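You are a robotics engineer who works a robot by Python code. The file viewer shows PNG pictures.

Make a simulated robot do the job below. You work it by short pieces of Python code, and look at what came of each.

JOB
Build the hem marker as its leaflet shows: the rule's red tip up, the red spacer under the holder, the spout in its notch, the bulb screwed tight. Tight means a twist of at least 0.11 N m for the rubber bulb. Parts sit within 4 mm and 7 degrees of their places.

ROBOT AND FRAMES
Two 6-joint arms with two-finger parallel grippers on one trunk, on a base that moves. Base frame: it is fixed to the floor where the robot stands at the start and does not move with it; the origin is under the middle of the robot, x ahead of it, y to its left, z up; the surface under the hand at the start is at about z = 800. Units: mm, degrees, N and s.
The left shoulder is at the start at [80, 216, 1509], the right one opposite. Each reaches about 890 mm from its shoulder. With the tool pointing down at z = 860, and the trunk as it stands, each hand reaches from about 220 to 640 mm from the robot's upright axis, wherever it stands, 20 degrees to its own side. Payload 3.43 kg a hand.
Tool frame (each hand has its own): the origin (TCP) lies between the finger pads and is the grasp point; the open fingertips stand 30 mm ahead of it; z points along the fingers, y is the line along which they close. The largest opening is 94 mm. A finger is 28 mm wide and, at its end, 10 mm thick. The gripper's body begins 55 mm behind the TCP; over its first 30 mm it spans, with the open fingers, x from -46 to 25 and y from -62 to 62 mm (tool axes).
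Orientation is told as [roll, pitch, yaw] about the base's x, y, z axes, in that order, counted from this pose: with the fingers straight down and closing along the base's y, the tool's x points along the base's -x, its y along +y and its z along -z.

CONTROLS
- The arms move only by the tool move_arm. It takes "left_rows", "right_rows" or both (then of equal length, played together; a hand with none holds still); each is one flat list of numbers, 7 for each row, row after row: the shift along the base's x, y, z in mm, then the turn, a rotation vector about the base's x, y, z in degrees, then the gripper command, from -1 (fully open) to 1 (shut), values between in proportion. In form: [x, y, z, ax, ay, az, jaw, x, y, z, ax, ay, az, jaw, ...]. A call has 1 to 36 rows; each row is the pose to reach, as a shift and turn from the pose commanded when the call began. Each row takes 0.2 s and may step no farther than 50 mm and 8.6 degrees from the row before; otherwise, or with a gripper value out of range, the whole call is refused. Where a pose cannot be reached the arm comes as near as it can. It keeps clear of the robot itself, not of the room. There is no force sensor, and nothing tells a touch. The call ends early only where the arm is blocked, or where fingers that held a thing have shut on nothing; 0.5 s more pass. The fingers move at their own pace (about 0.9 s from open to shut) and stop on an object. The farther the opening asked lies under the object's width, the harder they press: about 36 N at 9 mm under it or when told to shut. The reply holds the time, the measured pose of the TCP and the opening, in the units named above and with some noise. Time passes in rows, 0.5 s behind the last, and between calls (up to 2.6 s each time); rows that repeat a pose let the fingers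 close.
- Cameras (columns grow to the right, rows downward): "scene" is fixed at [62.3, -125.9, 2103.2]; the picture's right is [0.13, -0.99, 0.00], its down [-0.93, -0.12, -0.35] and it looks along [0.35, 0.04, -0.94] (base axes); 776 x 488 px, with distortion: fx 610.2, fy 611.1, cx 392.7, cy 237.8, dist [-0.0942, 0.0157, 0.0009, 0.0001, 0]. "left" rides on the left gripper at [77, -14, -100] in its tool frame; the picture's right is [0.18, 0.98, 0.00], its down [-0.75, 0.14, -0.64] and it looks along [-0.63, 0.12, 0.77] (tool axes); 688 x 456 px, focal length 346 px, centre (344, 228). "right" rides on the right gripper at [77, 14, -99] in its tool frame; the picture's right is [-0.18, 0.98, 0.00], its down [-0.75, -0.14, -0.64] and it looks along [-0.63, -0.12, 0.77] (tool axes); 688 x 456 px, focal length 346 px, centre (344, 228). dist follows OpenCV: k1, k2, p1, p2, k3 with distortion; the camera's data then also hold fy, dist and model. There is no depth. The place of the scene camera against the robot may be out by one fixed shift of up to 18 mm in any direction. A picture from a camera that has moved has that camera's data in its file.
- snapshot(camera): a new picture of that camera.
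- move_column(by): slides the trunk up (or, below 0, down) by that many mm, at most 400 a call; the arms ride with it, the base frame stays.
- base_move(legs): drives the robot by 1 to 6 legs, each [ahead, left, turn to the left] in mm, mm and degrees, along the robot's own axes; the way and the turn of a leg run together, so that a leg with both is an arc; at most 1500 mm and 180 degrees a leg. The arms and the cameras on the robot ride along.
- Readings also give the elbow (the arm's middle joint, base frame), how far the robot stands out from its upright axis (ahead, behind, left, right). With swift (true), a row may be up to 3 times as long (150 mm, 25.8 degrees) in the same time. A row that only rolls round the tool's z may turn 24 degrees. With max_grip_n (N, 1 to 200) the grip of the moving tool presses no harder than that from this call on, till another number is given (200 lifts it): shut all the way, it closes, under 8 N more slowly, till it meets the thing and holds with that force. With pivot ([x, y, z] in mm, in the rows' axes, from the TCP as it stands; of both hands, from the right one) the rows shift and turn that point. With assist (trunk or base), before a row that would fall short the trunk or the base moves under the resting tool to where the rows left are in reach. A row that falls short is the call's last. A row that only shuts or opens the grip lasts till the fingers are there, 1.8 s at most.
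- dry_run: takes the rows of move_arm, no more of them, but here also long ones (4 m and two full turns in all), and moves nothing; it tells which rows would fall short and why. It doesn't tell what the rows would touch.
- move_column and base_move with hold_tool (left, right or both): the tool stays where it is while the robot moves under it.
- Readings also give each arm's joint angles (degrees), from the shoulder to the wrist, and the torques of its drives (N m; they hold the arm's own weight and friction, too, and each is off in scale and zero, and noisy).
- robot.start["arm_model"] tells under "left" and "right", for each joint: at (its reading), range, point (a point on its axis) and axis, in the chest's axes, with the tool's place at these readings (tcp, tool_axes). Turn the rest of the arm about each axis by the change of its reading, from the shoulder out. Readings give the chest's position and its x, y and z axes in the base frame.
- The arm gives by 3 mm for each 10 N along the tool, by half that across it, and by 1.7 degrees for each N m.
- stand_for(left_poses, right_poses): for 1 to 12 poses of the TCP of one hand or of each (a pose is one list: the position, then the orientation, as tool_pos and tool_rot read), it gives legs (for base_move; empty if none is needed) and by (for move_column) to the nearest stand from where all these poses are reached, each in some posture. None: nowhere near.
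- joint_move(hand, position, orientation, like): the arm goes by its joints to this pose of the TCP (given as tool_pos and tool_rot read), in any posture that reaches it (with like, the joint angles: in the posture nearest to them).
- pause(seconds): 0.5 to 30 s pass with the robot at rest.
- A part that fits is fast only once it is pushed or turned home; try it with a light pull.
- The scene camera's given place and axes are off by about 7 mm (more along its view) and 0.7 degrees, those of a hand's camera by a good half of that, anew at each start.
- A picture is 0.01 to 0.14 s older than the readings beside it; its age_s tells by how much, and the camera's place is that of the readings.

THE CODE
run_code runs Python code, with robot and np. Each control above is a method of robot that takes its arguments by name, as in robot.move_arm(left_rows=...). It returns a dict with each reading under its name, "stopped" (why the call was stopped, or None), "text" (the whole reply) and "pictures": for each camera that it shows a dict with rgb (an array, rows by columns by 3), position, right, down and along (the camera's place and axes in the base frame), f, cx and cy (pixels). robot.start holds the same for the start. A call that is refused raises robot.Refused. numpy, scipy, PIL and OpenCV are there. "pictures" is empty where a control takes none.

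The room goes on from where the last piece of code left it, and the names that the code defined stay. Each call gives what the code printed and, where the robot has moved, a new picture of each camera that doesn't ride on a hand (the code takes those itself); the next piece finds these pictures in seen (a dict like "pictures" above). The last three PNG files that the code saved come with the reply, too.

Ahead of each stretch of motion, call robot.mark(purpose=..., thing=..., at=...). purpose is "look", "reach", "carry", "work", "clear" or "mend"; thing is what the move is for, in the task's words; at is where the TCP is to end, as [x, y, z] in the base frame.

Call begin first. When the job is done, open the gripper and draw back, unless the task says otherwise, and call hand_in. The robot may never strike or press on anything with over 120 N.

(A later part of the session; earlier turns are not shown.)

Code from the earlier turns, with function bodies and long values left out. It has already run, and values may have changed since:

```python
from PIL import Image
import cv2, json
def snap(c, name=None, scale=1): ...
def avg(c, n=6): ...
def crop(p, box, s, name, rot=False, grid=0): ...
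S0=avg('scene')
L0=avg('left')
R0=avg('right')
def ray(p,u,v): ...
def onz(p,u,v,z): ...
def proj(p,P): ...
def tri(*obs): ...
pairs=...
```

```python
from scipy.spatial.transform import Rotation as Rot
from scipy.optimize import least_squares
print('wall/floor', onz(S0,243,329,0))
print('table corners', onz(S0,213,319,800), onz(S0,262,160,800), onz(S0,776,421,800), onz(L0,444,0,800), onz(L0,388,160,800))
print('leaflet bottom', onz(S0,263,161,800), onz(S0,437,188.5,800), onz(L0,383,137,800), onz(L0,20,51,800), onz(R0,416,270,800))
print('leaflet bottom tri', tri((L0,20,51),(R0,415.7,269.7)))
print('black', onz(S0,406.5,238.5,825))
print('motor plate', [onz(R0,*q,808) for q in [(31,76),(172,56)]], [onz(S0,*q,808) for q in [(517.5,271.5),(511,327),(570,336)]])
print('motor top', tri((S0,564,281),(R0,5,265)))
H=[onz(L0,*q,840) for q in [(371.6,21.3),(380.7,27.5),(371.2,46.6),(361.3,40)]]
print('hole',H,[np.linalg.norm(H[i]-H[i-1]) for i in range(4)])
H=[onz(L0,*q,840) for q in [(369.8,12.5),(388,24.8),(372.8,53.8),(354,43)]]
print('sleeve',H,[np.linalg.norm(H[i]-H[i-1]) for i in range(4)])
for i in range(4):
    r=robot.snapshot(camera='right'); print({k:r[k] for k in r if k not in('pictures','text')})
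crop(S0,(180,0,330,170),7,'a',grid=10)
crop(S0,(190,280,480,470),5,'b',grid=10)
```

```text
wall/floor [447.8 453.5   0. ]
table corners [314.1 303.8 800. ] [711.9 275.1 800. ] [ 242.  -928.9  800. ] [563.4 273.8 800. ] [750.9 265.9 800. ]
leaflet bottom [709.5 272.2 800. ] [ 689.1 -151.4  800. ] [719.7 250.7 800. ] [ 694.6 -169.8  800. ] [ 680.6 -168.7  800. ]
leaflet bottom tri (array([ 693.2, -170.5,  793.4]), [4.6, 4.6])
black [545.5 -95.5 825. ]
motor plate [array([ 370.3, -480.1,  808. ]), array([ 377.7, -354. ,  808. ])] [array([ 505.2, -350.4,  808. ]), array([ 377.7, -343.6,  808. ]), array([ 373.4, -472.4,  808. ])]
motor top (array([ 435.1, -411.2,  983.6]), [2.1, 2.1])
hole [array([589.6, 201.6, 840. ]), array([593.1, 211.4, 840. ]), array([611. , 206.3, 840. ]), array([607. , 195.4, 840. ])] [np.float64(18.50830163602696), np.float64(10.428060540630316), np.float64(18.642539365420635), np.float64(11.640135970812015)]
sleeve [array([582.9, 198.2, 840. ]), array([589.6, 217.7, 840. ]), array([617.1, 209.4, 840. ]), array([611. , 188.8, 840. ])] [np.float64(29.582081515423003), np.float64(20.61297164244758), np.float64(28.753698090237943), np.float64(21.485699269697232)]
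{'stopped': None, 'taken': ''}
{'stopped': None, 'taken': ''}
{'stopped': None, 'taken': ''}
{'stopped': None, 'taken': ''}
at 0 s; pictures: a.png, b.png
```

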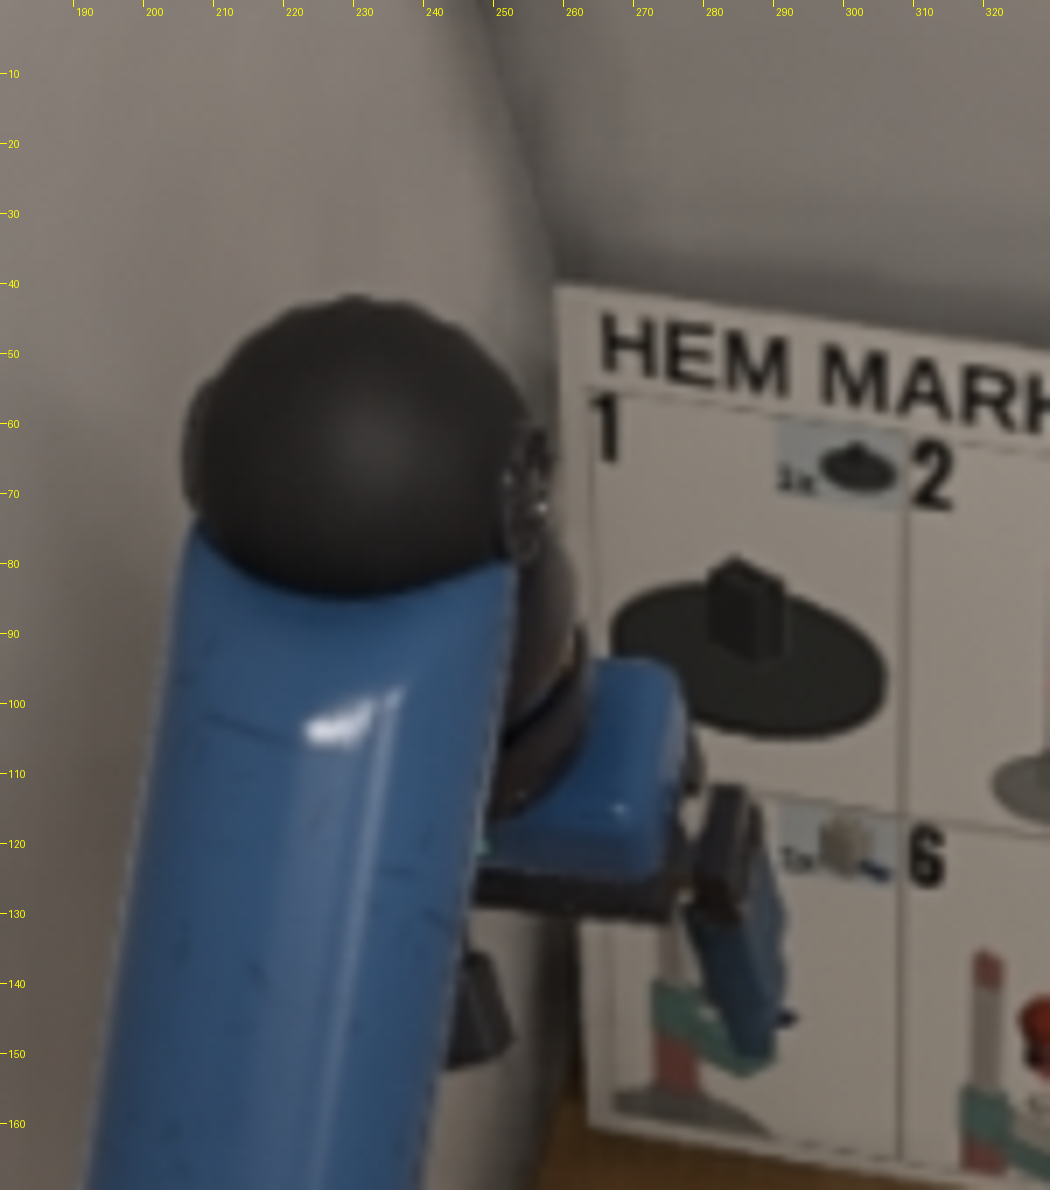

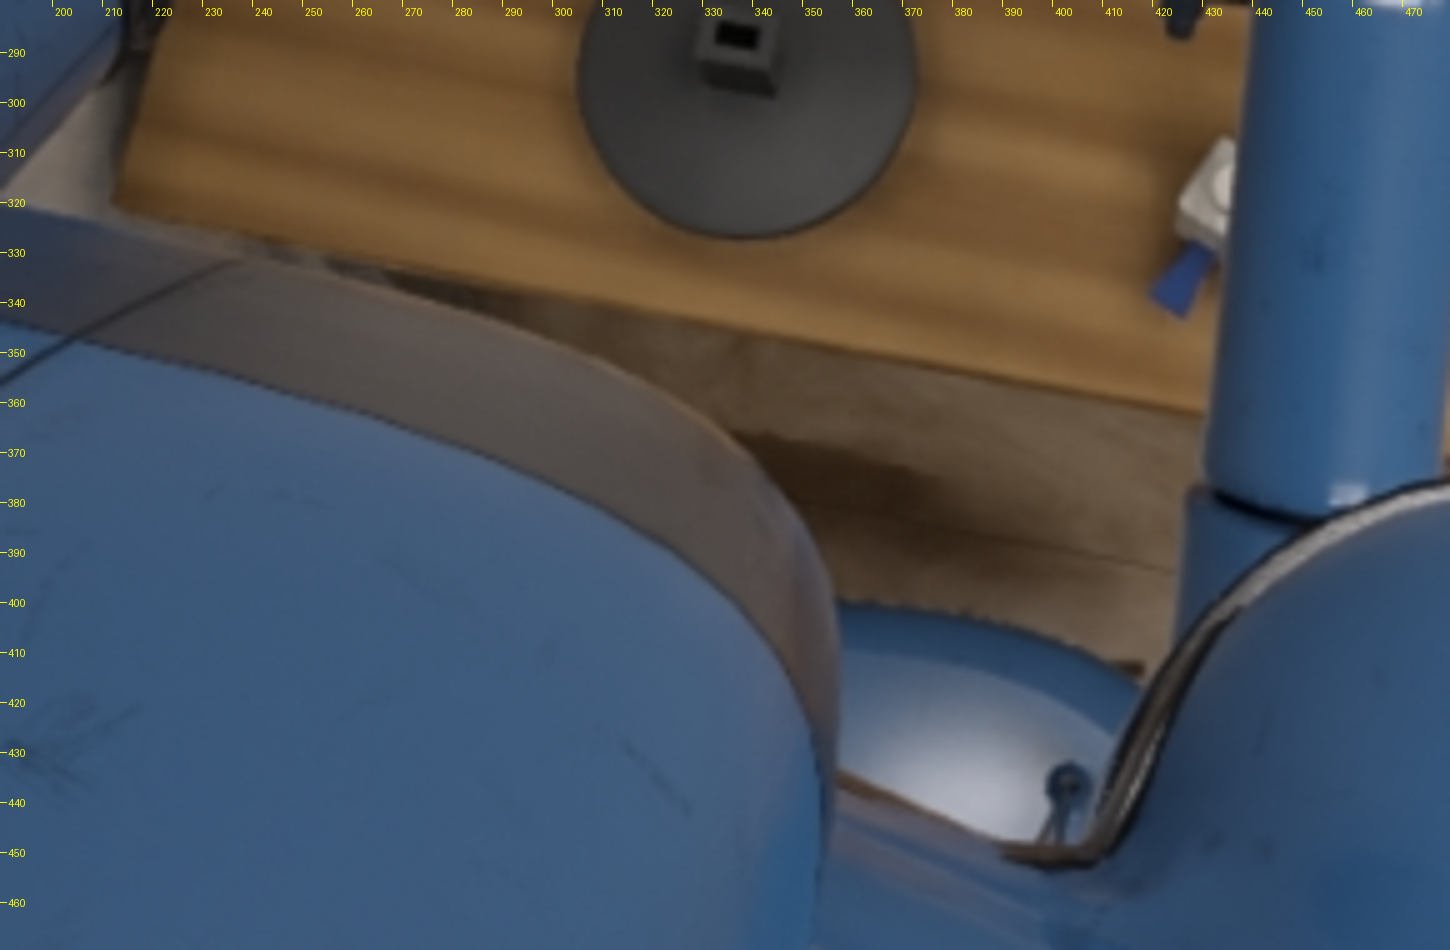

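```python
AM=robot.start['arm_model']
def fk(hand,q,full=False):
    m=AM[hand]; R=np.eye(3); t=np.zeros(3); pts=[]
    for i in range(7):
        p=np.array(m['point'][i]); pts.append(R@p+t)
        if i==2: continue
        a=np.array(m['axis'][i]); a=a/np.linalg.norm(a)
        Ri=Rot.from_rotvec(a*np.radians(q[i]-m['at'][i])).as_matrix()
        t=R@(p-Ri@p)+t; R=R@Ri
    P=R@np.array(m['tcp'])+t; T=R@np.array(m['tool_axes']).T
    return (P,T,np.array(pts)) if full else (P,T)
R00=np.diag([-1.,1,-1])
def rpy2R(r): return Rot.from_euler('xyz',r,degrees=True).as_matrix()@R00
def R2rpy(R): return Rot.from_matrix(R@R00.T).as_euler('xyz',degrees=True)
def HT(head,tilt):  # yaw heading, fingers swung ahead by tilt (camera under the hand for tilt>0)
    return rpy2R([0,-tilt,head])
def ik(hand,P,R,q0,cz=1508.4):
    idx=[0,1,3,4,5,6]; rg=np.array(AM[hand]['range'])[idx]
    def f(x):
        q=np.zeros(7); q[idx]=x; p,T=fk(hand,q)
        return np.r_[p+[0.9,-0.4,cz]-P, 200*Rot.from_matrix(T@R.T).as_rotvec()]
    s=least_squares(f,np.clip(np.array(q0,float)[idx],rg[:,0]+.01,rg[:,1]-.01),bounds=(rg[:,0],rg[:,1]))
    q=np.zeros(7); q[idx]=s.x
    return q,np.linalg.norm(s.fun)
qL=robot.start['left_joint angles']; qR=robot.start['right_joint angles']
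keys=[('left','rule pick',[600,-130,832],HT(82,-45)),('left','rule above',[392,20,960],HT(0,45)),('left','rule in',[392,20,893],HT(0,45)),
('right','spacer pick',[585,-325,845],HT(99,50)),('right','spacer pick b',[581,-303,845],HT(-81,50)),('right','watch',[405,-100,960],HT(90,50)),
('right','spacer above',[393,20,1140],HT(0,50)),('right','spacer in',[393,20,900],HT(0,50)),
('left','holder pick',[590,207,840],HT(-18,45)),('left','holder above',[405,32,1135],HT(-90,45)),('left','holder in',[405,32,945],HT(-90,45)),
('right','jar pick',[369,-197,860],HT(-25,15)),('right','jar in',[405,85,965],HT(-90,15)),
('left','bulb pick',[512,147,860],HT(90,0)),('left','bulb on',[405,78,1010],HT(90,0))]
for h,n,P,R in keys:
    print(n)
    for dz in (0,-80,-160,-240):
        q,e=ik(h,np.array(P,float),R,[0,30,0,70,0,-70,0],1508.4+dz)
        print('   ',dz,q,round(e,1), 'elbow',fk(h,q,True)[2][3]+[0,0,1508.4+dz])
```

```text
rule pick
    0 [-23.2  40.3   0.   12.5  54.3 -42.5  71.5] 80.4 elbow [ 321.1  112.  1256.2]
    -80 [-21.7  45.4   0.   12.5  52.5 -52.4  74.7] 37.3 elbow [ 343.8  110.6 1200.7]
    -160 [-20.5  51.3   0.   12.5  50.6 -63.1  78.7] 1.1 elbow [ 366.3  108.3 1151. ]
    -240 [-20.5  39.3   0.   51.1  44.3 -81.5  99.2] 0.0 elbow [ 321.6  125.2 1011.6]
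rule above
    0 [-49.6 -15.3   0.  104.  -37.7 -61.6  59.8] 0.0 elbow [  40.7  261.3 1149.3]
    -80 [-49.6 -15.5   0.  118.5 -34.2 -73.3  50.7] 0.0 elbow [  40.   262.2 1069.5]
    -160 [-49.5 -12.2   0.  130.6 -32.6 -86.1  42.2] 0.0 elbow [ 53.5 246.4 986.6]
    -240 [ -49.5   -4.6    0.   140.1  -33.2 -100.5   32.9] 0.0 elbow [ 84.6 209.8 904.4]
rule in
    0 [-49.6 -12.8   0.   89.5 -42.7 -52.5  69. ] 0.0 elbow [  51.2  249.1 1147. ]
    -80 [-49.6 -15.6   0.  106.5 -37.  -63.5  58.3] 0.0 elbow [  39.8  262.5 1069.6]
    -160 [-49.6 -15.2   0.  120.6 -33.8 -75.3  49.3] 0.0 elbow [ 41.2 260.8 989.2]
    -240 [-49.5 -11.3   0.  132.3 -32.6 -88.4  40.7] 0.0 elbow [ 57.2 242.  906. ]
spacer pick
    0 [  25.7   41.4    0.    12.5   37.9  -72.9 -138.1] 79.0 elbow [ 320.8 -331.5 1261.3]
    -80 [  26.3   46.6    0.    12.5   38.1  -84.3 -135.5] 42.1 elbow [ 338.4 -343.6 1206.3]
    -160 [  26.5   52.     0.    12.5   38.8  -95.1 -132.3] 10.1 elbow [ 355.6 -353.4 1154.7]
    -240 [  26.5   43.4    0.    43.4   43.1 -114.2 -117. ] 0.0 elbow [ 326.7 -339.  1031. ]
spacer pick b
    0 [ -7.2  35.9   0.   12.5 -58.1 -59.1 123.1] 24.8 elbow [ 320.5 -185.  1237. ]
    -80 [ -8.2  26.6   0.   43.1 -52.  -76.5 105.2] 0.0 elbow [ 273.3 -187.9 1121.3]
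    -160 [ -8.2  21.    0.   67.2 -50.  -88.2  90.8] 0.0 elbow [ 242.6 -192.3 1023.6]
    -240 [ -8.2  20.7   0.   82.  -50.6 -97.5  79.6] 0.0 elbow [ 241.  -192.5  942.8]
watch
    0 [  7.2  -4.    0.   91.2  49.6 -93.7 -96.8] 0.0 elbow [  91.2 -217.1 1144.5]
    -80 [   7.2   -4.5    0.   106.1   51.2 -102.9  -85.6] 0.0 elbow [  88.  -216.6 1064.4]
    -160 [   7.2   -1.8    0.   117.9   54.9 -111.7  -73.4] 0.0 elbow [ 105.  -218.8  985.2]
    -240 [   7.2    1.7    0.   127.8   60.4 -115.   -60.8] 15.6 elbow [ 127.3 -221.6  907.5]
spacer above
    0 [-56.6  -7.5   0.  127.6 -39.8 -87.6  46.3] 0.0 elbow [  73.9 -224.5 1144.5]
    -80 [ -56.6    0.1    0.   136.5  -40.6 -100.3   35.6] 0.0 elbow [ 100.5 -184.1 1066.3]
    -160 [ -56.6   12.     0.   142.3  -44.2 -113.4   23.3] 0.0 elbow [ 141.  -122.5 1001.8]
    -240 [ -58.4   21.1    0.   144.9  -51.4 -115.    13.4] 26.2 elbow [166.1 -75.  943.8]
spacer in
    0 [-56.7  -8.4   0.   84.4 -50.8 -55.7  79. ] 0.0 elbow [  70.6 -229.3 1144.7]
    -80 [-56.7 -11.4   0.  101.9 -44.7 -65.5  66.7] 0.0 elbow [  60.3 -245.  1066. ]
    -160 [-56.7 -11.2   0.  116.1 -41.2 -76.   56.3] 0.0 elbow [  61.1 -243.8  985.9]
    -240 [-56.6  -7.5   0.  127.6 -39.8 -87.6  46.3] 0.0 elbow [  73.9 -224.5  904.5]
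holder pick
    0 [  5.6  11.    0.   52.4  39.5 -26.4 -53.6] 0.0 elbow [ 185.  226. 1160.]
    -80 [  5.6   4.5   0.   76.7  25.3 -41.5 -36.6] 0.0 elbow [ 144.6  222.  1070.2]
    -160 [  5.6   2.6   0.   93.4  20.2 -55.3 -29. ] 0.0 elbow [133.1 220.9 988.3]
    -240 [  5.6   4.1   0.  106.2  17.7 -68.7 -23.8] 0.0 elbow [142.  221.8 909.7]
holder above
    0 [  -6.7   -0.1    0.   121.5   47.4 -107.3  -62.6] 0.0 elbow [ 115.8  211.4 1146.1]
    -80 [  -6.7    6.     0.   129.9   52.  -115.   -50.7] 7.1 elbow [ 153.8  207.  1072. ]
    -160 [  -5.6   11.5    0.   136.    59.1 -115.   -39.7] 34.6 elbow [ 187.4  205.  1000.8]
    -240 [  -3.4   20.9    0.   138.2   69.7 -115.   -26.6] 56.2 elbow [243.3 205.8 943.3]
holder in
    0 [ -6.7  -4.    0.   90.8  45.  -83.  -87.5] 0.0 elbow [  91.2  214.3 1144.5]
    -80 [ -6.7  -4.6   0.  105.8  44.7 -93.2 -77.3] 0.0 elbow [  87.6  214.7 1064.4]
    -160 [  -6.7   -2.     0.   117.7   46.2 -103.5  -66.8] 0.0 elbow [104.1 212.7 985.1]
    -240 [  -6.7    4.1    0.   126.9   50.  -113.6  -54.9] 0.0 elbow [141.9 208.3 909.7]
jar pick
    0 [ -9.8 -15.7   0.   95.7  -9.2 -67.8  37.4] 0.0 elbow [  18.3 -226.2 1149.7]
    -80 [ -9.8 -17.8   0.  111.9  -8.6 -81.8  35.1] 0.0 elbow [   5.4 -228.4 1072.2]
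    -160 [ -9.8 -16.7   0.  125.5  -8.5 -96.3  32.9] 0.0 elbow [  12.1 -227.3  990.8]
    -240 [  -9.8  -11.7    0.   136.7   -9.2 -112.3   30.4] 0.0 elbow [  42.8 -222.   906.3]
jar in
    0 [ -47.5   20.4    0.    72.9  -10.4 -104.2  135.9] 0.0 elbow [ 188.6  -96.8 1181.9]
    -80 [ -47.5   20.4    0.    86.2  -11.5 -115.   133.2] 11.5 elbow [ 188.3  -96.9 1101.8]
    -160 [ -47.9   18.6    0.    99.1  -13.9 -115.   130.3] 59.3 elbow [ 180.6 -103.9 1016.9]
    -240 [ -48.8   18.4    0.   110.1  -17.9 -115.   126.6] 102.1 elbow [ 178.2 -102.9  936.5]
bulb pick
    0 [ -9.   15.9   0.   61.5   0.  -77.4  99. ] 0.0 elbow [ 212.9  194.6 1170.2]
    -80 [ -9.   13.    0.   80.3   0.  -93.3  99. ] 0.0 elbow [ 195.9  197.3 1083.8]
    -160 [  -9.    13.8    0.    93.5    0.  -107.4   99. ] 0.0 elbow [ 200.8  196.5 1005.6]
    -240 [  -9.    15.1    0.   104.4    0.  -115.    99. ] 20.1 elbow [208.4 195.3 928.4]
bulb on
    0 [ -22.9    0.5    0.   108.6    0.  -109.   112.9] 0.0 elbow [ 116.5  200.1 1146.5]
    -80 [ -22.9    0.6    0.   120.6    0.  -115.   112.9] 26.0 elbow [ 117.3  199.7 1066.6]
    -160 [ -22.9   -0.3    0.   132.     0.  -115.   112.9] 69.0 elbow [112.1 201.9 986. ]
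    -240 [ -22.9    0.6    0.   141.4    0.  -115.   112.9] 111.2 elbow [117.6 199.6 906.6]
at 0 s; pictures: none, as the robot has not moved
```

```python
from scipy.interpolate import CubicSpline, PchipInterpolator
from scipy.spatial.transform import Slerp, RotationSpline
CMD={'left':[np.array([613.0,178.9,1119.9]),R00.copy(),94.],'right':[np.array([407.6,-214.2,1020.1]),R00.copy(),94.]}
LAST=dict(robot.start); LOG=[]
def jaw(w): return float(np.clip(1-2*w/94.,-1,1))
def curve(hand,wps,start=None):
    pts=[tuple(start or CMD[hand])]+[(np.array(p,float),R,w) for p,R,w in wps]
    d=[max(np.linalg.norm(b[0]-a[0])/45, np.degrees(Rot.from_matrix(b[1]@a[1].T).magnitude())/8,1e-3) for a,b in zip(pts,pts[1:])]
    s=np.r_[0,np.cumsum(d)]; s/=s[-1]
    fp=PchipInterpolator(s,np.array([p[0] for p in pts])); fr=Slerp(s,Rot.from_matrix([p[1] for p in pts]))
    return lambda t:(fp(t),fr(np.clip(t,0,1)).as_matrix(),float(np.interp(t,s,[p[2] for p in pts])))
def ease(n):
    k=np.arange(n)+0.5; v=np.minimum(1,np.minimum(k,n-k)/2.0+0.1); return np.cumsum(v)/v.sum()
def plan(left=None,right=None,step=45,rstep=8.2,nmin=1):
    cs={h:curve(h,w) for h,w in (('left',left),('right',right)) if w}
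    for n in range(nmin,200):
        out={h:[c(t) for t in ease(n)] for h,c in cs.items()}; ok=True
        for h,ps in out.items():
            pp=[tuple(CMD[h])]+ps
            for a,b in zip(pp,pp[1:]):
                if np.linalg.norm(b[0]-a[0])>step or np.degrees(Rot.from_matrix(b[1]@a[1].T).magnitude())>rstep: ok=False
        if ok: return out
def rows(h,ps):
    P0,R0_,_=CMD[h]
    return [round(float(x),3) for p,R,w in ps for x in (*(p-P0),*Rot.from_matrix(R@R0_.T).as_rotvec(degrees=True),jaw(w))]
def show(r):
    print('t',r['t'],'stopped',r['stopped'],'chest',r['chest position'])
    for h in ('left','right'):
        P=np.array(r[h+'_tool_pos']); e=Rot.from_matrix(rpy2R(r[h+'_tool_rot'])@CMD[h][1].T).as_rotvec(degrees=True)
        print(h,P,r[h+'_tool_rot'],'w',r[h+'_gripper_width'],'err',P-CMD[h][0],e,'\n    q',r[h+'_joint angles'],'tq',r[h+'_joint torques'])
def play(out,quiet=False,**kw):
    global LAST
    n=len(next(iter(out.values())))
    for i in range(0,n,36):
        r=robot.move_arm(**{h+'_rows':rows(h,ps[i:i+36]) for h,ps in out.items()},**kw)
        for h,ps in out.items(): CMD[h]=list(ps[i:i+36][-1])
        LAST=r; LOG.append((r,{h:[np.copy(x) for x in CMD[h]] for h in CMD}))
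        if r['stopped']: print(r['text']); break
    if not quiet: show(r)
    return r
def column(by):
    global LAST
    r=robot.move_column(by=by)
    for h in CMD: CMD[h][0]=CMD[h][0]+[0,0,by]
    LAST=r; show(r); return r
def dry(out):
    print(robot.dry_run(**{h+'_rows':rows(h,ps[:36]) for h,ps in out.items()})['text'])
def sim(out,every=2):
    for h,ps in out.items():
        q=LAST[h+'_joint angles']; cz=LAST['chest position'][2]
        for i,(p,R,w) in enumerate(ps):
            q,e=ik(h,p,R,q,cz)
            if i%every==0 or i==len(ps)-1 or e>0.5: print(h,i,p,q,round(e,1))
V={}
def view(c,name):
    p=dict(robot.snapshot(camera=c)['pictures'][c]); p['cam']=c
    if c!='scene':
        p['cmd']=(CMD[c][0].copy(),CMD[c][1].copy()); p['read']=(np.array(LAST[c+'_tool_pos']),rpy2R(LAST[c+'_tool_rot']))
        P,T=fk(c,LAST[c+'_joint angles']); p['fk']=(P+LAST['chest position'],T)
    V[name]=p; return p
view('left','L0'); view('right','R0'); view('scene','S0')
# gripper geometry in tool frame
for nm,uv,z in [('rail',(115,280),-55),('rail',(557,329),-55),('tip',(226.5,134),30),('tip',(228.5,189),30),('tip',(453.5,173),30),('tip',(432,219),30)]:
    X=onz(L0,*uv,1119.9-z); print(nm,R00.T@(X-CMD['left'][0]))
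for nm,uv,z in [('rail',(120,314),-55),('rail',(578,258),-55),('tip',(231,161),30),('tip',(252.5,209),30),('tip',(461,120),30),('tip',(458.5,176),30)]:
    X=onz(R0,*uv,1020.1-z); print(nm,R00.T@(X-CMD['right'][0]))
for dz in (-180,-200,-220):
    q,e=ik('right',np.array([600,-125,832.]),HT(82,-45),[0,30,0,70,0,-70,0],1508.4+dz); print(dz,q,e)
out=plan(left=[([545,222,1090],HT(-18,45),55)],right=[([600,-85,1095],HT(82,-45),50)])
sim(out); dry(out)
```

```text
rail [ 20.6 -49.4 -55. ]
rail [ 21.1  44.  -55. ]
tip [ 11.  -50.1  30. ]
tip [-15.6 -50.   30. ]
tip [10.6 45.8 30. ]
tip [-15.3  45.4  30. ]
rail [ 28.  -41.6 -55. ]
rail [ 28.   45.3 -55. ]
tip [ 16.1 -45.4  30. ]
tip [ -9.  -45.3  30. ]
tip [16.7 47.4 30. ]
tip [-8.3 47.1 30. ]
-180 [-23.5  53.3   0.   12.5 -37.1 -92.5 -51.1] 0.9945197729755886
-200 [ -23.5   46.2    0.    30.7  -38.  -101.6  -58. ] 1.8437910794988181e-13
-220 [ -23.5   43.8    0.    39.   -38.9 -106.2  -61.8] 6.738732608310459e-13
left 0 [ 610.9  180.2 1119. ] [  -3.7   32.1    0.    83.3    0.1 -114.     3.3] 0.0
left 2 [ 599.9  187.2 1114.1] [  -2.6   26.     0.    92.3    1.3 -109.6   -0.2] 0.0
left 4 [ 587.9  194.8 1108.9] [  -1.    19.5    0.   100.3    3.3 -103.5   -4.1] 0.0
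left 6 [ 576.   202.3 1103.6] [  1.   13.2   0.  106.6   6.1 -96.   -8.5] 0.0
left 8 [ 564.1  209.9 1098.4] [  3.6   7.    0.  111.3  10.  -87.3 -13.9] 0.0
left 10 [ 552.2  217.5 1093.1] [  6.8   1.2   0.  114.2  15.4 -78.  -20.8] 0.0
left 12 [ 545.  222. 1090.] [  9.   -2.1   0.  115.1  19.7 -72.3 -26. ] 0.0
right 0 [ 413.5 -210.2 1022.4] [  -1.6   -1.4    0.   112.9   -1.1 -112.6   -1.2] 0.0
right 1 [ 427.9 -200.6 1028. ] [  -4.5    2.2    0.   109.5   -3.7 -115.    -5.1] 2.4
right 2 [ 444.7 -189.3 1034.6] [  -7.7    5.4    0.   105.5   -7.  -115.   -10.2] 12.7
right 3 [ 461.6 -177.9 1041.1] [ -10.5    9.     0.   100.9  -10.6 -115.   -15.8] 21.4
right 4 [ 478.5 -166.6 1047.7] [ -13.2   12.8    0.    95.6  -14.3 -115.   -21.6] 28.1
right 5 [ 495.4 -155.3 1054.3] [ -15.7   17.1    0.    89.5  -18.3 -115.   -27.7] 32.3
right 6 [ 512.2 -143.9 1060.8] [ -18.    21.7    0.    82.5  -22.3 -115.   -33.8] 33.7
right 7 [ 529.1 -132.6 1067.4] [ -20.1   26.8    0.    74.5  -26.1 -115.   -39.8] 32.0
right 8 [ 546.  -121.3 1074. ] [ -21.9   32.3    0.    65.6  -29.5 -115.   -45.3] 26.9
right 9 [ 562.9 -109.9 1080.5] [ -23.6   37.6    0.    56.8  -32.5 -115.   -50.6] 18.3
right 10 [ 579.7  -98.6 1087.1] [ -25.2   41.7    0.    50.3  -35.4 -115.   -56.3] 7.0
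right 12 [ 600.  -85. 1095.] [ -27.    46.7    0.    41.5  -38.8 -112.5  -62.4] 0.0
right hand would fall short: row 3, 4, 5, 6, 7, 8, 9, 10, 11, 12, 13 (row 3: joint 5 at its end (1 is at the shoulder); short by 22.0 mm and 8.0 degrees; another posture of the arm reaches the last pose; with assist the robot looks for a place from which the rows are in reach)
at 0 s; pictures: scene
```

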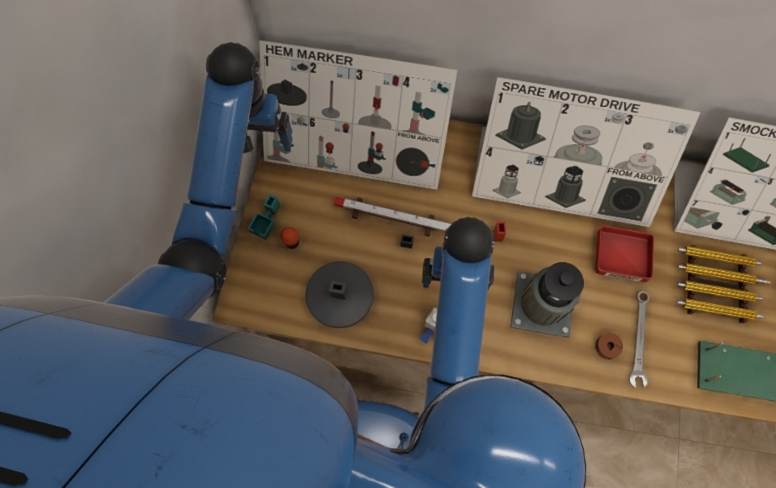

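```python
_curve0=curve
class J:   # joint-smooth path through waypoints
    def __init__(s,wps): s.wps=wps
def curve(hand,wps,start=None):
    if not isinstance(wps,J): return _curve0(hand,wps,start)
    cz=LAST['chest position'][2]; off=np.array([0.9,-0.4,cz])
    pts=[tuple(CMD[hand])]+[(np.array(p,float),R,w) for p,R,w in wps.wps]
    q=LAST[hand+'_joint angles']; Q=[]
    for p,R,w in pts:
        q,e=ik(hand,p,R,q,cz); assert e<0.5,(p,q,e); Q.append(q)
    d=[max(np.linalg.norm(b[0]-a[0])/45, np.degrees(Rot.from_matrix(b[1]@a[1].T).magnitude())/8,1e-3) for a,b in zip(pts,pts[1:])]
    s=np.r_[0,np.cumsum(d)]; s/=s[-1]; fq=PchipInterpolator(s,np.array(Q))
    def c(t):
        if t>1-1e-9: return pts[-1]
        P,T=fk(hand,fq(t)); return (P+off,Rot.from_matrix(T).as_matrix(),float(np.interp(t,s,[p[2] for p in pts])))
    return c
out=plan(left=[([545,222,1090],HT(-18,45),55)],right=J([([603,-105,1095],HT(82,-45),50)]))
sim(out,3); dry(out)
robot.mark(purpose='reach',thing='rule (right hand) and holder (left hand)',at=[603,-105,895])
r=play(out)
def sv(p,name,s=2,rot=False): crop(p,(0,0,p['rgb'].shape[1],p['rgb'].shape[0]),s,name,rot=rot,grid=0 if rot else 20)
sv(view('left','L1'),'a'); sv(view('right','R1'),'b'); view('scene','S1');
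```

```text
left 0 [ 611.1  180.1 1119.1] [  -3.7   32.2    0.    83.2    0.1 -114.1    3.3] 0.0
left 3 [ 595.5  190.  1112.2] [  -2.1   23.6    0.    95.4    1.9 -107.5   -1.6] 0.0
left 6 [ 579.   200.5 1105. ] [  0.4  14.8   0.  105.2   5.3 -98.   -7.3] 0.0
left 9 [ 562.5  210.9 1097.7] [  4.    6.2   0.  111.7  10.6 -86.2 -14.7] 0.0
left 12 [ 546.9  220.8 1090.8] [  8.4  -1.2   0.  114.9  18.4 -73.8 -24.5] 0.0
left 13 [ 545.  222. 1090.] [  9.   -2.1   0.  115.1  19.7 -72.3 -26. ] 0.0
right 0 [ 414.7 -213.8 1017.4] [  -1.    -1.7    0.   112.3   -1.1 -111.2   -1.5] 0.0
right 3 [ 470.9 -204.3 1006.3] [  -6.7    9.3    0.    96.4  -10.3 -111.6  -16.6] 0.0
right 6 [ 524.3 -182.3 1015.2] [ -12.7   20.9    0.    79.6  -20.  -111.9  -32.4] 0.0
right 9 [ 568.7 -149.5 1044.1] [ -18.7   32.5    0.    62.9  -29.6 -112.3  -48.2] 0.0
right 12 [ 600.  -110.2 1088.5] [ -24.4   43.5    0.    47.   -38.8 -112.6  -63.3] 0.0
right 13 [ 603. -105. 1095.] [ -25.1   44.8    0.    45.   -39.9 -112.6  -65.1] 0.0
every row is in reach
t 3.9 stopped None chest [0.9, -3.1, 1508.4]
left [ 545.4  218.3 1091.2] [0.2, -44.9, -18.4] w 56.4 err [ 0.4 -3.7  1.2] [ 0.2  0.1 -0.3] 
    q [8.9, -2.0, 0.0, 115.1, 19.8, -72.3, -26.2] tq [3.65, 6.51, -0.37, 6.25, 0.36, 0.71, 0.18]
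right [ 604.4 -104.  1094.5] [0.0, 44.9, 82.0] w 50.9 err [ 1.4  1.  -0.5] [ 0.1 -0.  -0. ] 
    q [-25.3, 45.6, 0.0, 43.6, -39.7, -112.2, -64.5] tq [-0.19, 22.38, -0.19, 5.6, -0.66, -0.32, -0.04]
at 4 s; pictures: scene, a.png, b.png
```

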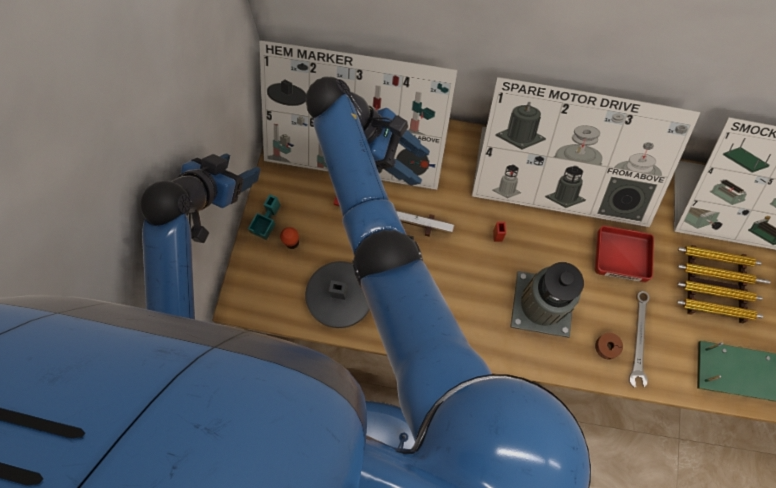

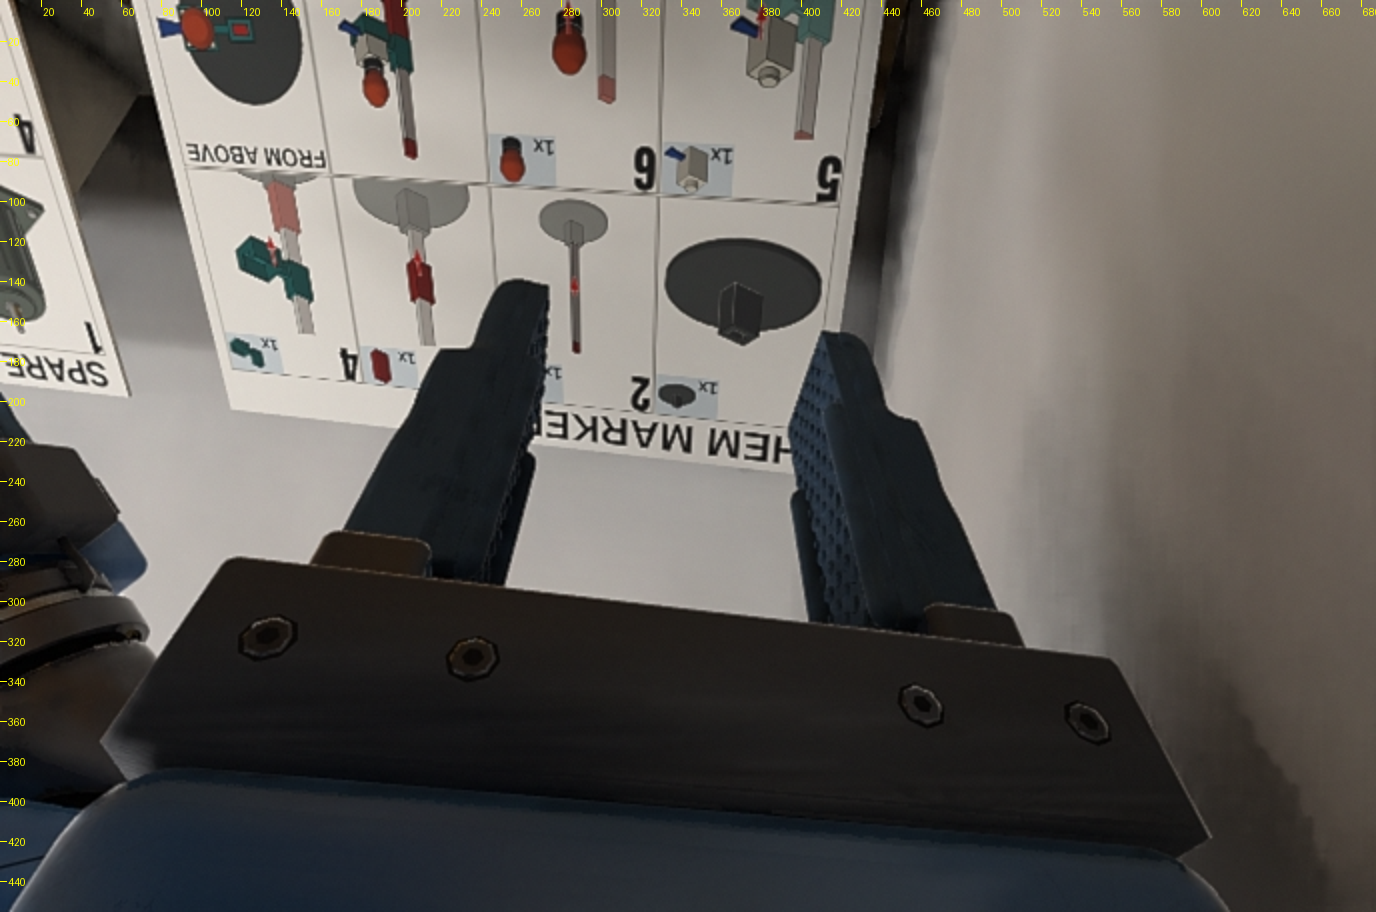

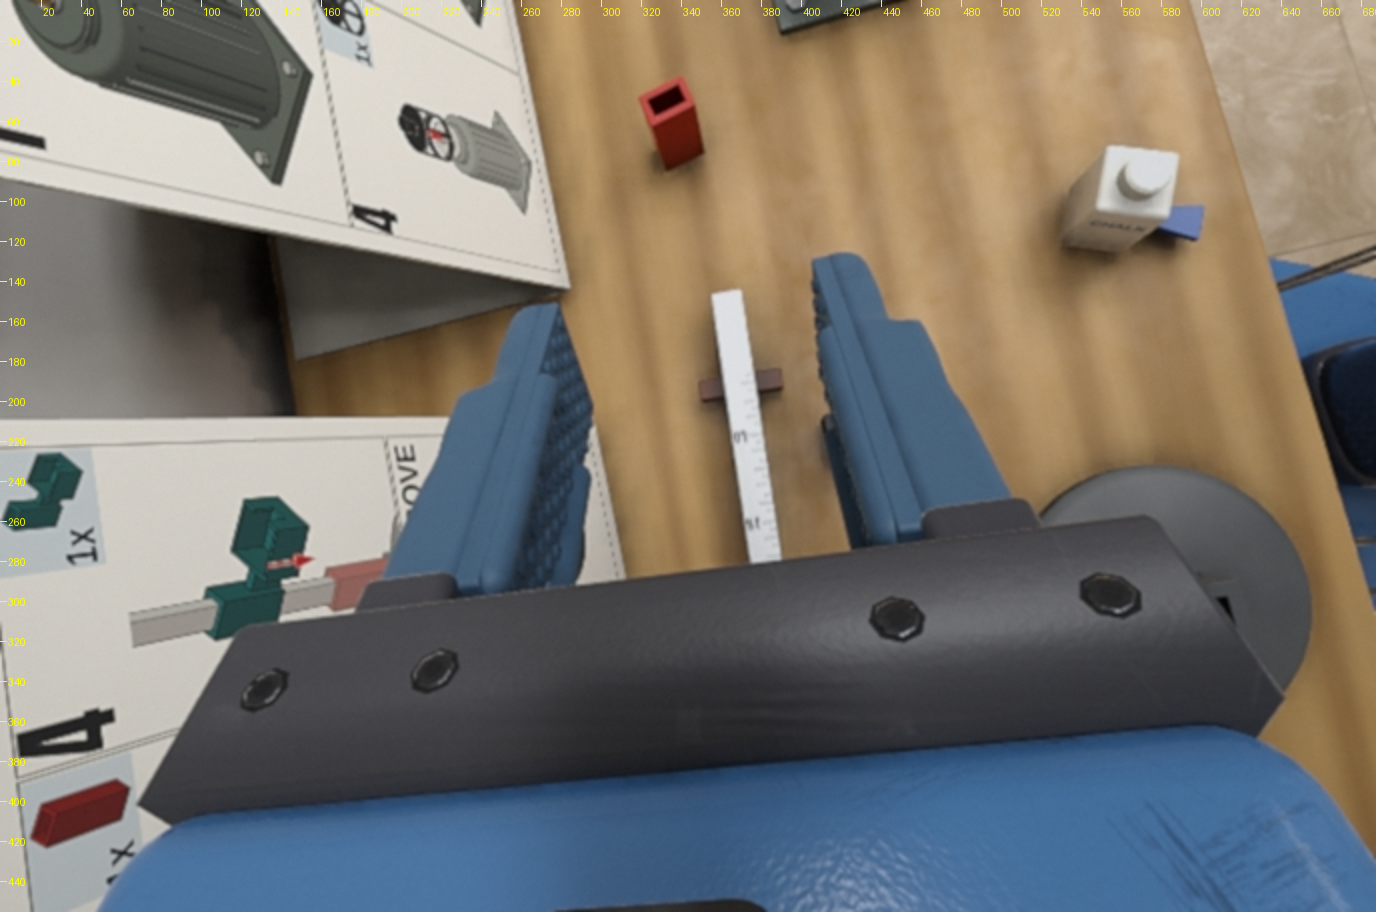

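```python
print(LAST['text'])
for n in ('L0','L1','R0','R1'):
    p=V[n]
    for k in ('cmd','read','fk'):
        P,R=p[k]; Rc=np.c_[p['right'],p['down'],p['along']]
        print(n,k,P,'cam in tool',R.T@(p['position']-P), np.round(Rot.from_matrix(R.T@Rc).as_rotvec(degrees=True),2).tolist())
print(tri((V['R0'],374.5,222.3),(V['R1'],369.8,143.8)), tri((V['R0'],374.7,234.8),(V['R1'],355,146.3)))
print(tri((V['R0'],291,220.5),(V['R1'],351.3,75.5)), tri((V['R0'],355.5,274.5),(V['R1'],284.3,143.5)))
```

```text
t: 3.9
left_tool_pos: [545.4, 218.3, 1091.2]
left_tool_rot: [0.2, -44.9, -18.4]
left_gripper_width: 56.4
left_joint angles: [8.9, -2.0, 0.0, 115.1, 19.8, -72.3, -26.2]
left_joint torques: [3.65, 6.51, -0.37, 6.25, 0.36, 0.71, 0.18]
left_elbow: [101.9, 219.6, 1145.9]
right_tool_pos: [604.4, -104.0, 1094.5]
right_tool_rot: [0.0, 44.9, 82.0]
right_gripper_width: 50.9
right_joint angles: [-25.3, 45.6, 0.0, 43.6, -39.7, -112.2, -64.5]
right_joint torques: [-0.19, 22.38, -0.19, 5.6, -0.66, -0.32, -0.04]
right_elbow: [338.1, -94.7, 1282.0]
left joints allow a turn about the tool's z of: [140.0, -190.0]
right joints allow a turn about the tool's z of: [230.0, -100.0]
trunk travel left (down, up): [-840.0, 0.0]
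robot x, y, heading: [1.1, 2.9, -0.2]
stands out: [677.0, 332.0, 317.0, 313.0]
chest position: [0.9, -3.1, 1508.4]
chest axes: [[1.0, -0.0003, -0.0008], [0.0003, 1.0, 0.0026], [0.0008, -0.0026, 1.0]]
L0 cmd [ 613.   178.9 1119.9] cam in tool [ 78.4 -15.4 -99.8] [-33.37, -27.51, 75.98]
L0 read [ 613.2  179.  1119.5] cam in tool [  78.6  -15.3 -100.2] [-33.29, -27.58, 75.94]
L0 fk [ 612.8  179.  1119.8] cam in tool [ 78.2 -15.5 -99.9] [-33.37, -27.5, 75.98]
L1 cmd [ 545.  222. 1090.] cam in tool [ 75.  -17.8 -98.4] [-33.16, -27.79, 76.3]
L1 read [ 545.4  218.3 1091.2] cam in tool [ 77.1 -14.9 -98.4] [-33.35, -27.72, 76.03]
L1 fk [ 545.7  218.4 1091.2] cam in tool [ 76.7 -15.1 -99. ] [-33.19, -27.49, 76.13]
R0 cmd [ 407.6 -214.2 1020.1] cam in tool [ 76.8  13.5 -97.4] [-28.89, -34.88, 95.96]
R0 read [ 407.1 -214.3 1020. ] cam in tool [ 76.3  13.6 -97.5] [-28.89, -34.88, 95.96]
R0 fk [ 408.9 -214.4 1020.7] cam in tool [ 77.9  13.7 -96.9] [-28.78, -34.8, 95.98]
R1 cmd [ 603. -105. 1095.] cam in tool [ 75.9  11.8 -98.4] [-29.03, -35.08, 96.03]
R1 read [ 604.4 -104.  1094.5] cam in tool [ 77.   13.1 -98.1] [-28.95, -35.01, 96.04]
R1 fk [ 604.8 -105.2 1095.2] cam in tool [ 75.9  13.5 -98.2] [-29.07, -35.03, 96.0]
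(array([ 578.7, -215.8,  816.1]), [4.1, 4.1]) (array([ 596.3, -217.9,  817.2]), [4.1, 4.1])
(array([ 576.3, -315.5,  793.8]), [4.6, 4.6]) (array([ 681.8, -254.9,  797. ]), [5.4, 5.4])
at 4 s; pictures: none, as the robot has not moved
```

```python
def camrel(n):
    p=V[n]; P,R=p['cmd']; Rc=np.c_[p['right'],p['down'],p['along']]
    print(n,p['position'],'cam in tool',R.T@(p['position']-P), np.round(Rot.from_matrix(R.T@Rc).as_rotvec(degrees=True),2).tolist(),p['age_s'])
view('left','L1b'); view('right','R1b')
for n in ('L1','L1b','R1','R1b'): camrel(n)
def shift(a,b,box):
    A=cv2.cvtColor(V[a]['rgb'],cv2.COLOR_RGB2GRAY).astype(np.float32)[box[1]:box[3],box[0]:box[2]]
    B=cv2.cvtColor(V[b]['rgb'],cv2.COLOR_RGB2GRAY).astype(np.float32)[box[1]:box[3],box[0]:box[2]]
    return cv2.phaseCorrelate(A,B,cv2.createHanningWindow(A.shape[::-1],cv2.CV_32F))
print(shift('L1','L1b',(80,0,430,130)),shift('R1','R1b',(100,0,600,120)))
print(robot.snapshot(camera='left')['text'])
```

```text
L1 [ 422.9  243.  1106.5] cam in tool [ 75.  -17.8 -98.4] [-33.16, -27.79, 76.3] 0.029
L1b [ 422.9  243.  1106.5] cam in tool [ 75.  -17.8 -98.4] [-33.16, -27.79, 76.3] 0.029
R1 [ 593.5  -87.6 1218.3] cam in tool [ 75.9  11.8 -98.4] [-29.03, -35.08, 96.03] 0.035
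R1b [ 593.5  -87.6 1218.3] cam in tool [ 75.9  11.8 -98.4] [-29.03, -35.08, 96.03] 0.035
((-0.0033921242991539202, 0.4977840866956029), 0.9957129969027798) ((-0.0016296867478899912, -0.006895260048906948), 0.8978368087768555)
taken
at 4 s; pictures: none, as the robot has not moved
```

```python
r=column(-200)
print(r['chest axes'])
sv(view('left','L2'),'a'); sv(view('right','R2'),'b'); view('scene','S2'); camrel('L2'); camrel('R2'); print(V['S2']['position'],V['S1']['position'])
```

```text
t 6.9 stopped None chest [-0.1, -2.5, 1308.7]
left [544.1 219.7 892.4] [0.3, -44.9, -18.4] w 56.4 err [-0.9 -2.3  2.4] [ 0.2  0.  -0.2] 
    q [8.9, -2.0, 0.0, 115.2, 19.7, -72.5, -26.0] tq [4.21, 7.75, -0.21, 4.84, 0.48, 0.68, 0.11]
right [ 604.3 -103.5  896.2] [-0.1, 44.7, 81.9] w 50.9 err [1.3 1.5 1.2] [ 0.3 -0.1 -0. ] 
    q [-25.3, 45.7, 0.0, 43.6, -39.7, -112.2, -64.5] tq [-0.11, 21.62, -0.19, 6.03, -0.65, -0.35, -0.06]
[[1.0, -0.0002, 0.0004], [0.0002, 1.0, 0.0028], [-0.0004, -0.0028, 1.0]]
L2 [422.  243.6 908.8] cam in tool [  74.1  -17.5 -100.7] [-33.24, -27.62, 76.21] 0.023
R2 [ 591.5  -87.6 1020.8] cam in tool [  77.9   13.8 -100. ] [-28.93, -35.13, 96.06] 0.029
[  62.3 -125.9 2103.2] [  62.3 -125.9 2103.2]
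at 7 s; pictures: scene, a.png, b.png
```

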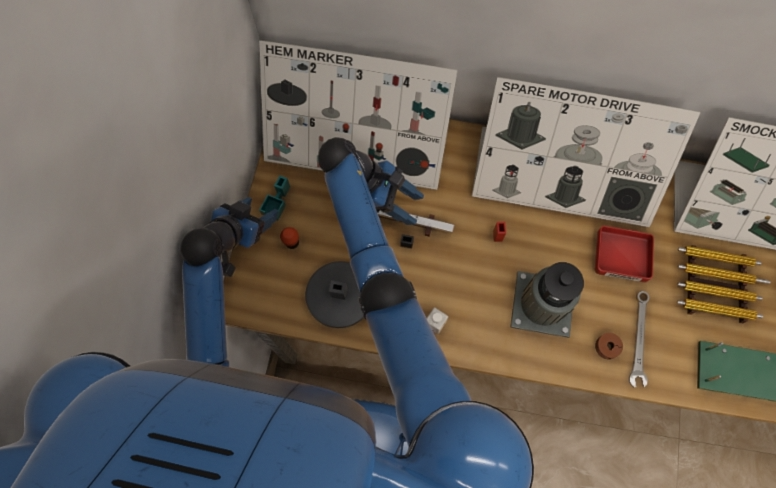

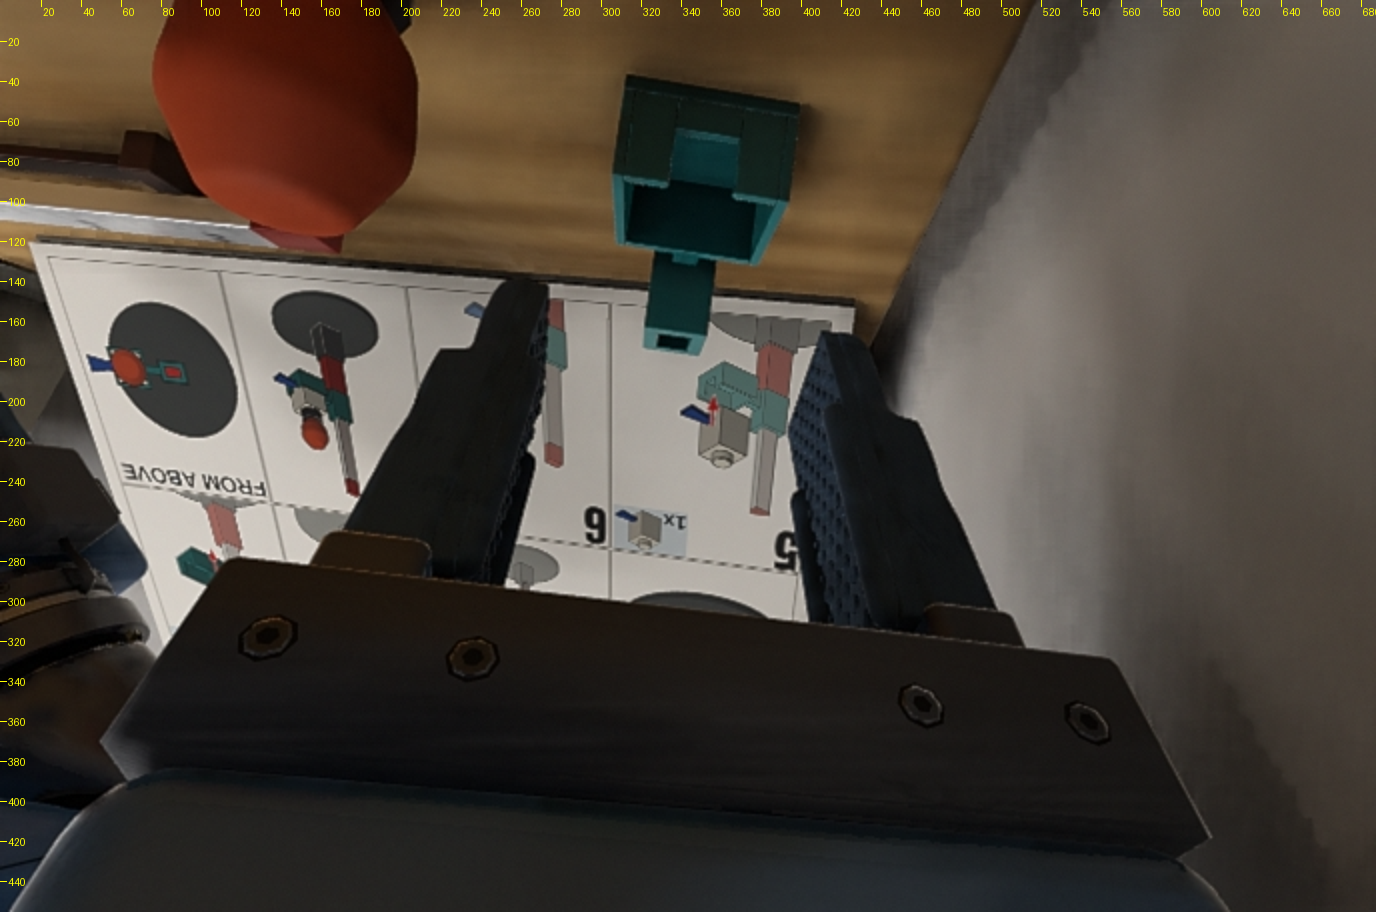

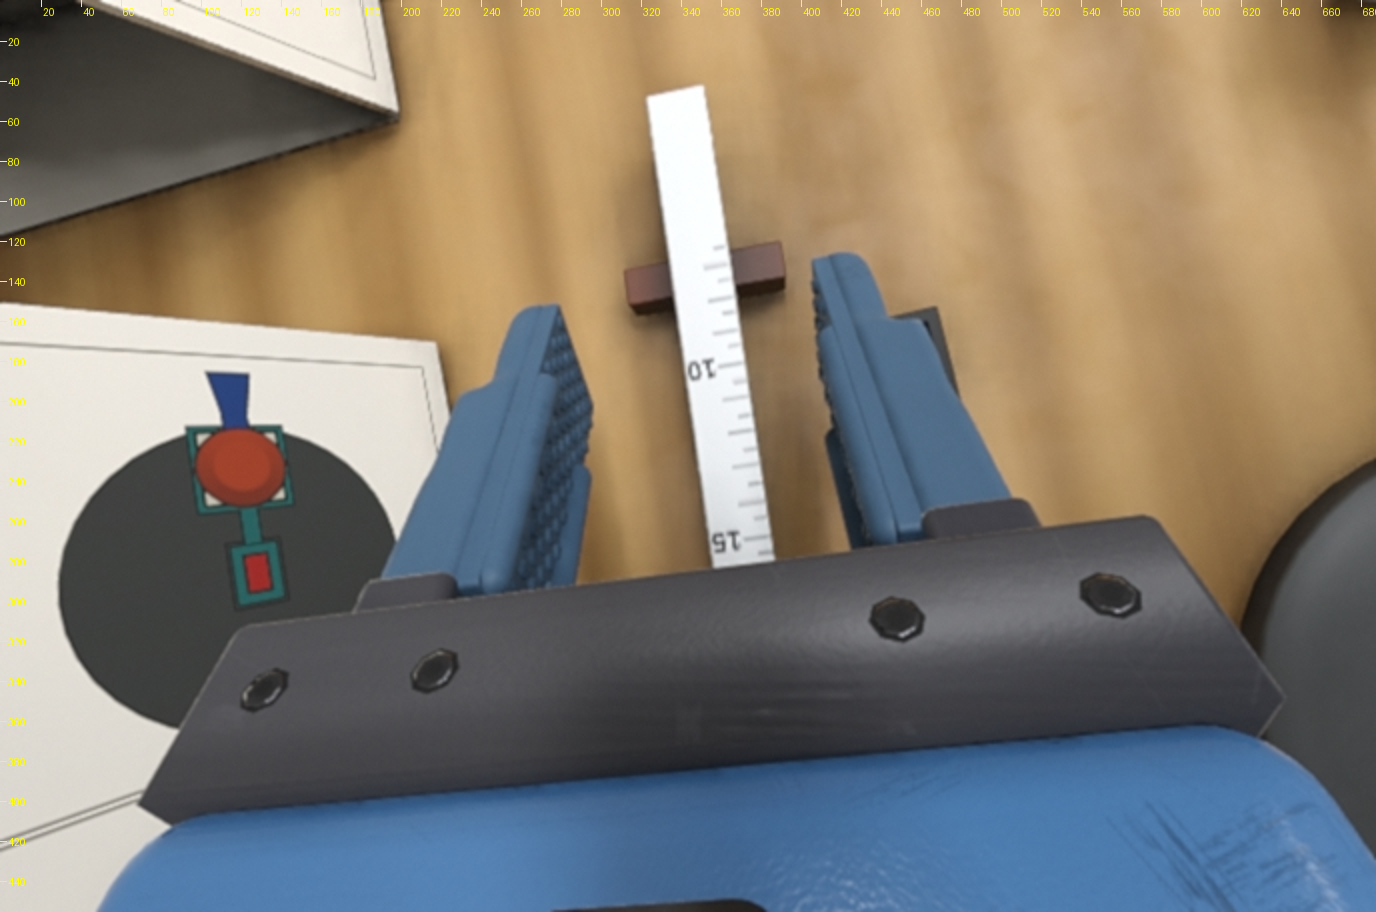

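```python
a=Image.fromarray(V['S1']['rgb']).crop((200,150,540,370)).resize((1020,660),Image.BICUBIC); b=Image.fromarray(V['S2']['rgb']).crop((200,150,540,370)).resize((1020,660),Image.BICUBIC)
m=Image.new('RGB',(1020,1320)); m.paste(a,(0,0)); m.paste(b,(0,660)); m.save('a.png')
BR=tri((V['L0'],20,51),(V['R0'],415.7,269.7),(V['R2'],217.5,170.5),(V['L2'],14,120)); BL=tri((V['L0'],383,137),(V['L2'],426,152)); TR=tri((V['L1'],115,203),(V['S0'],457+7,70))
print(BR,BL,TR)
ex=BL[0]-BR[0]; ex/=np.linalg.norm(ex); ey=TR[0]-BR[0]; ey-=ex*(ey@ex); print(np.linalg.norm(ey)); ey/=np.linalg.norm(ey); O=BR[0]
def rect(p,O,ex,ey,W=440,Hh=320,s=1.5):
    u,v=np.meshgrid(np.arange(int(W*s)),np.arange(int(Hh*s)))
    X=O+((W-10)-u.reshape(-1,1)/s)*ex+((Hh-10)-v.reshape(-1,1)/s)*ey
    uv=proj(p,X).reshape(*u.shape,2).astype(np.float32)
    return cv2.remap(p['rgb'],uv[...,0],uv[...,1],cv2.INTER_CUBIC),uv
names=['S0','L0','L1','L2','R0','R1','R2','S2']
RC={n:rect(V[n],O,ex,ey) for n in names}
Image.fromarray(np.vstack([np.hstack([RC[n][0] for n in names[i:i+2]]) for i in (0,2,4,6)])).save('b.png')
```

```text
(array([ 690. , -169.6,  802.3]), [4.0, 8.6, 4.6, 7.2]) (array([716.2, 248.3, 807.6]), [0.8, 0.8]) (array([ 836.4, -174.4, 1065.6]), [0.7, 0.7])
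301.1759583974685
at 7 s; pictures: a.png, b.png
```

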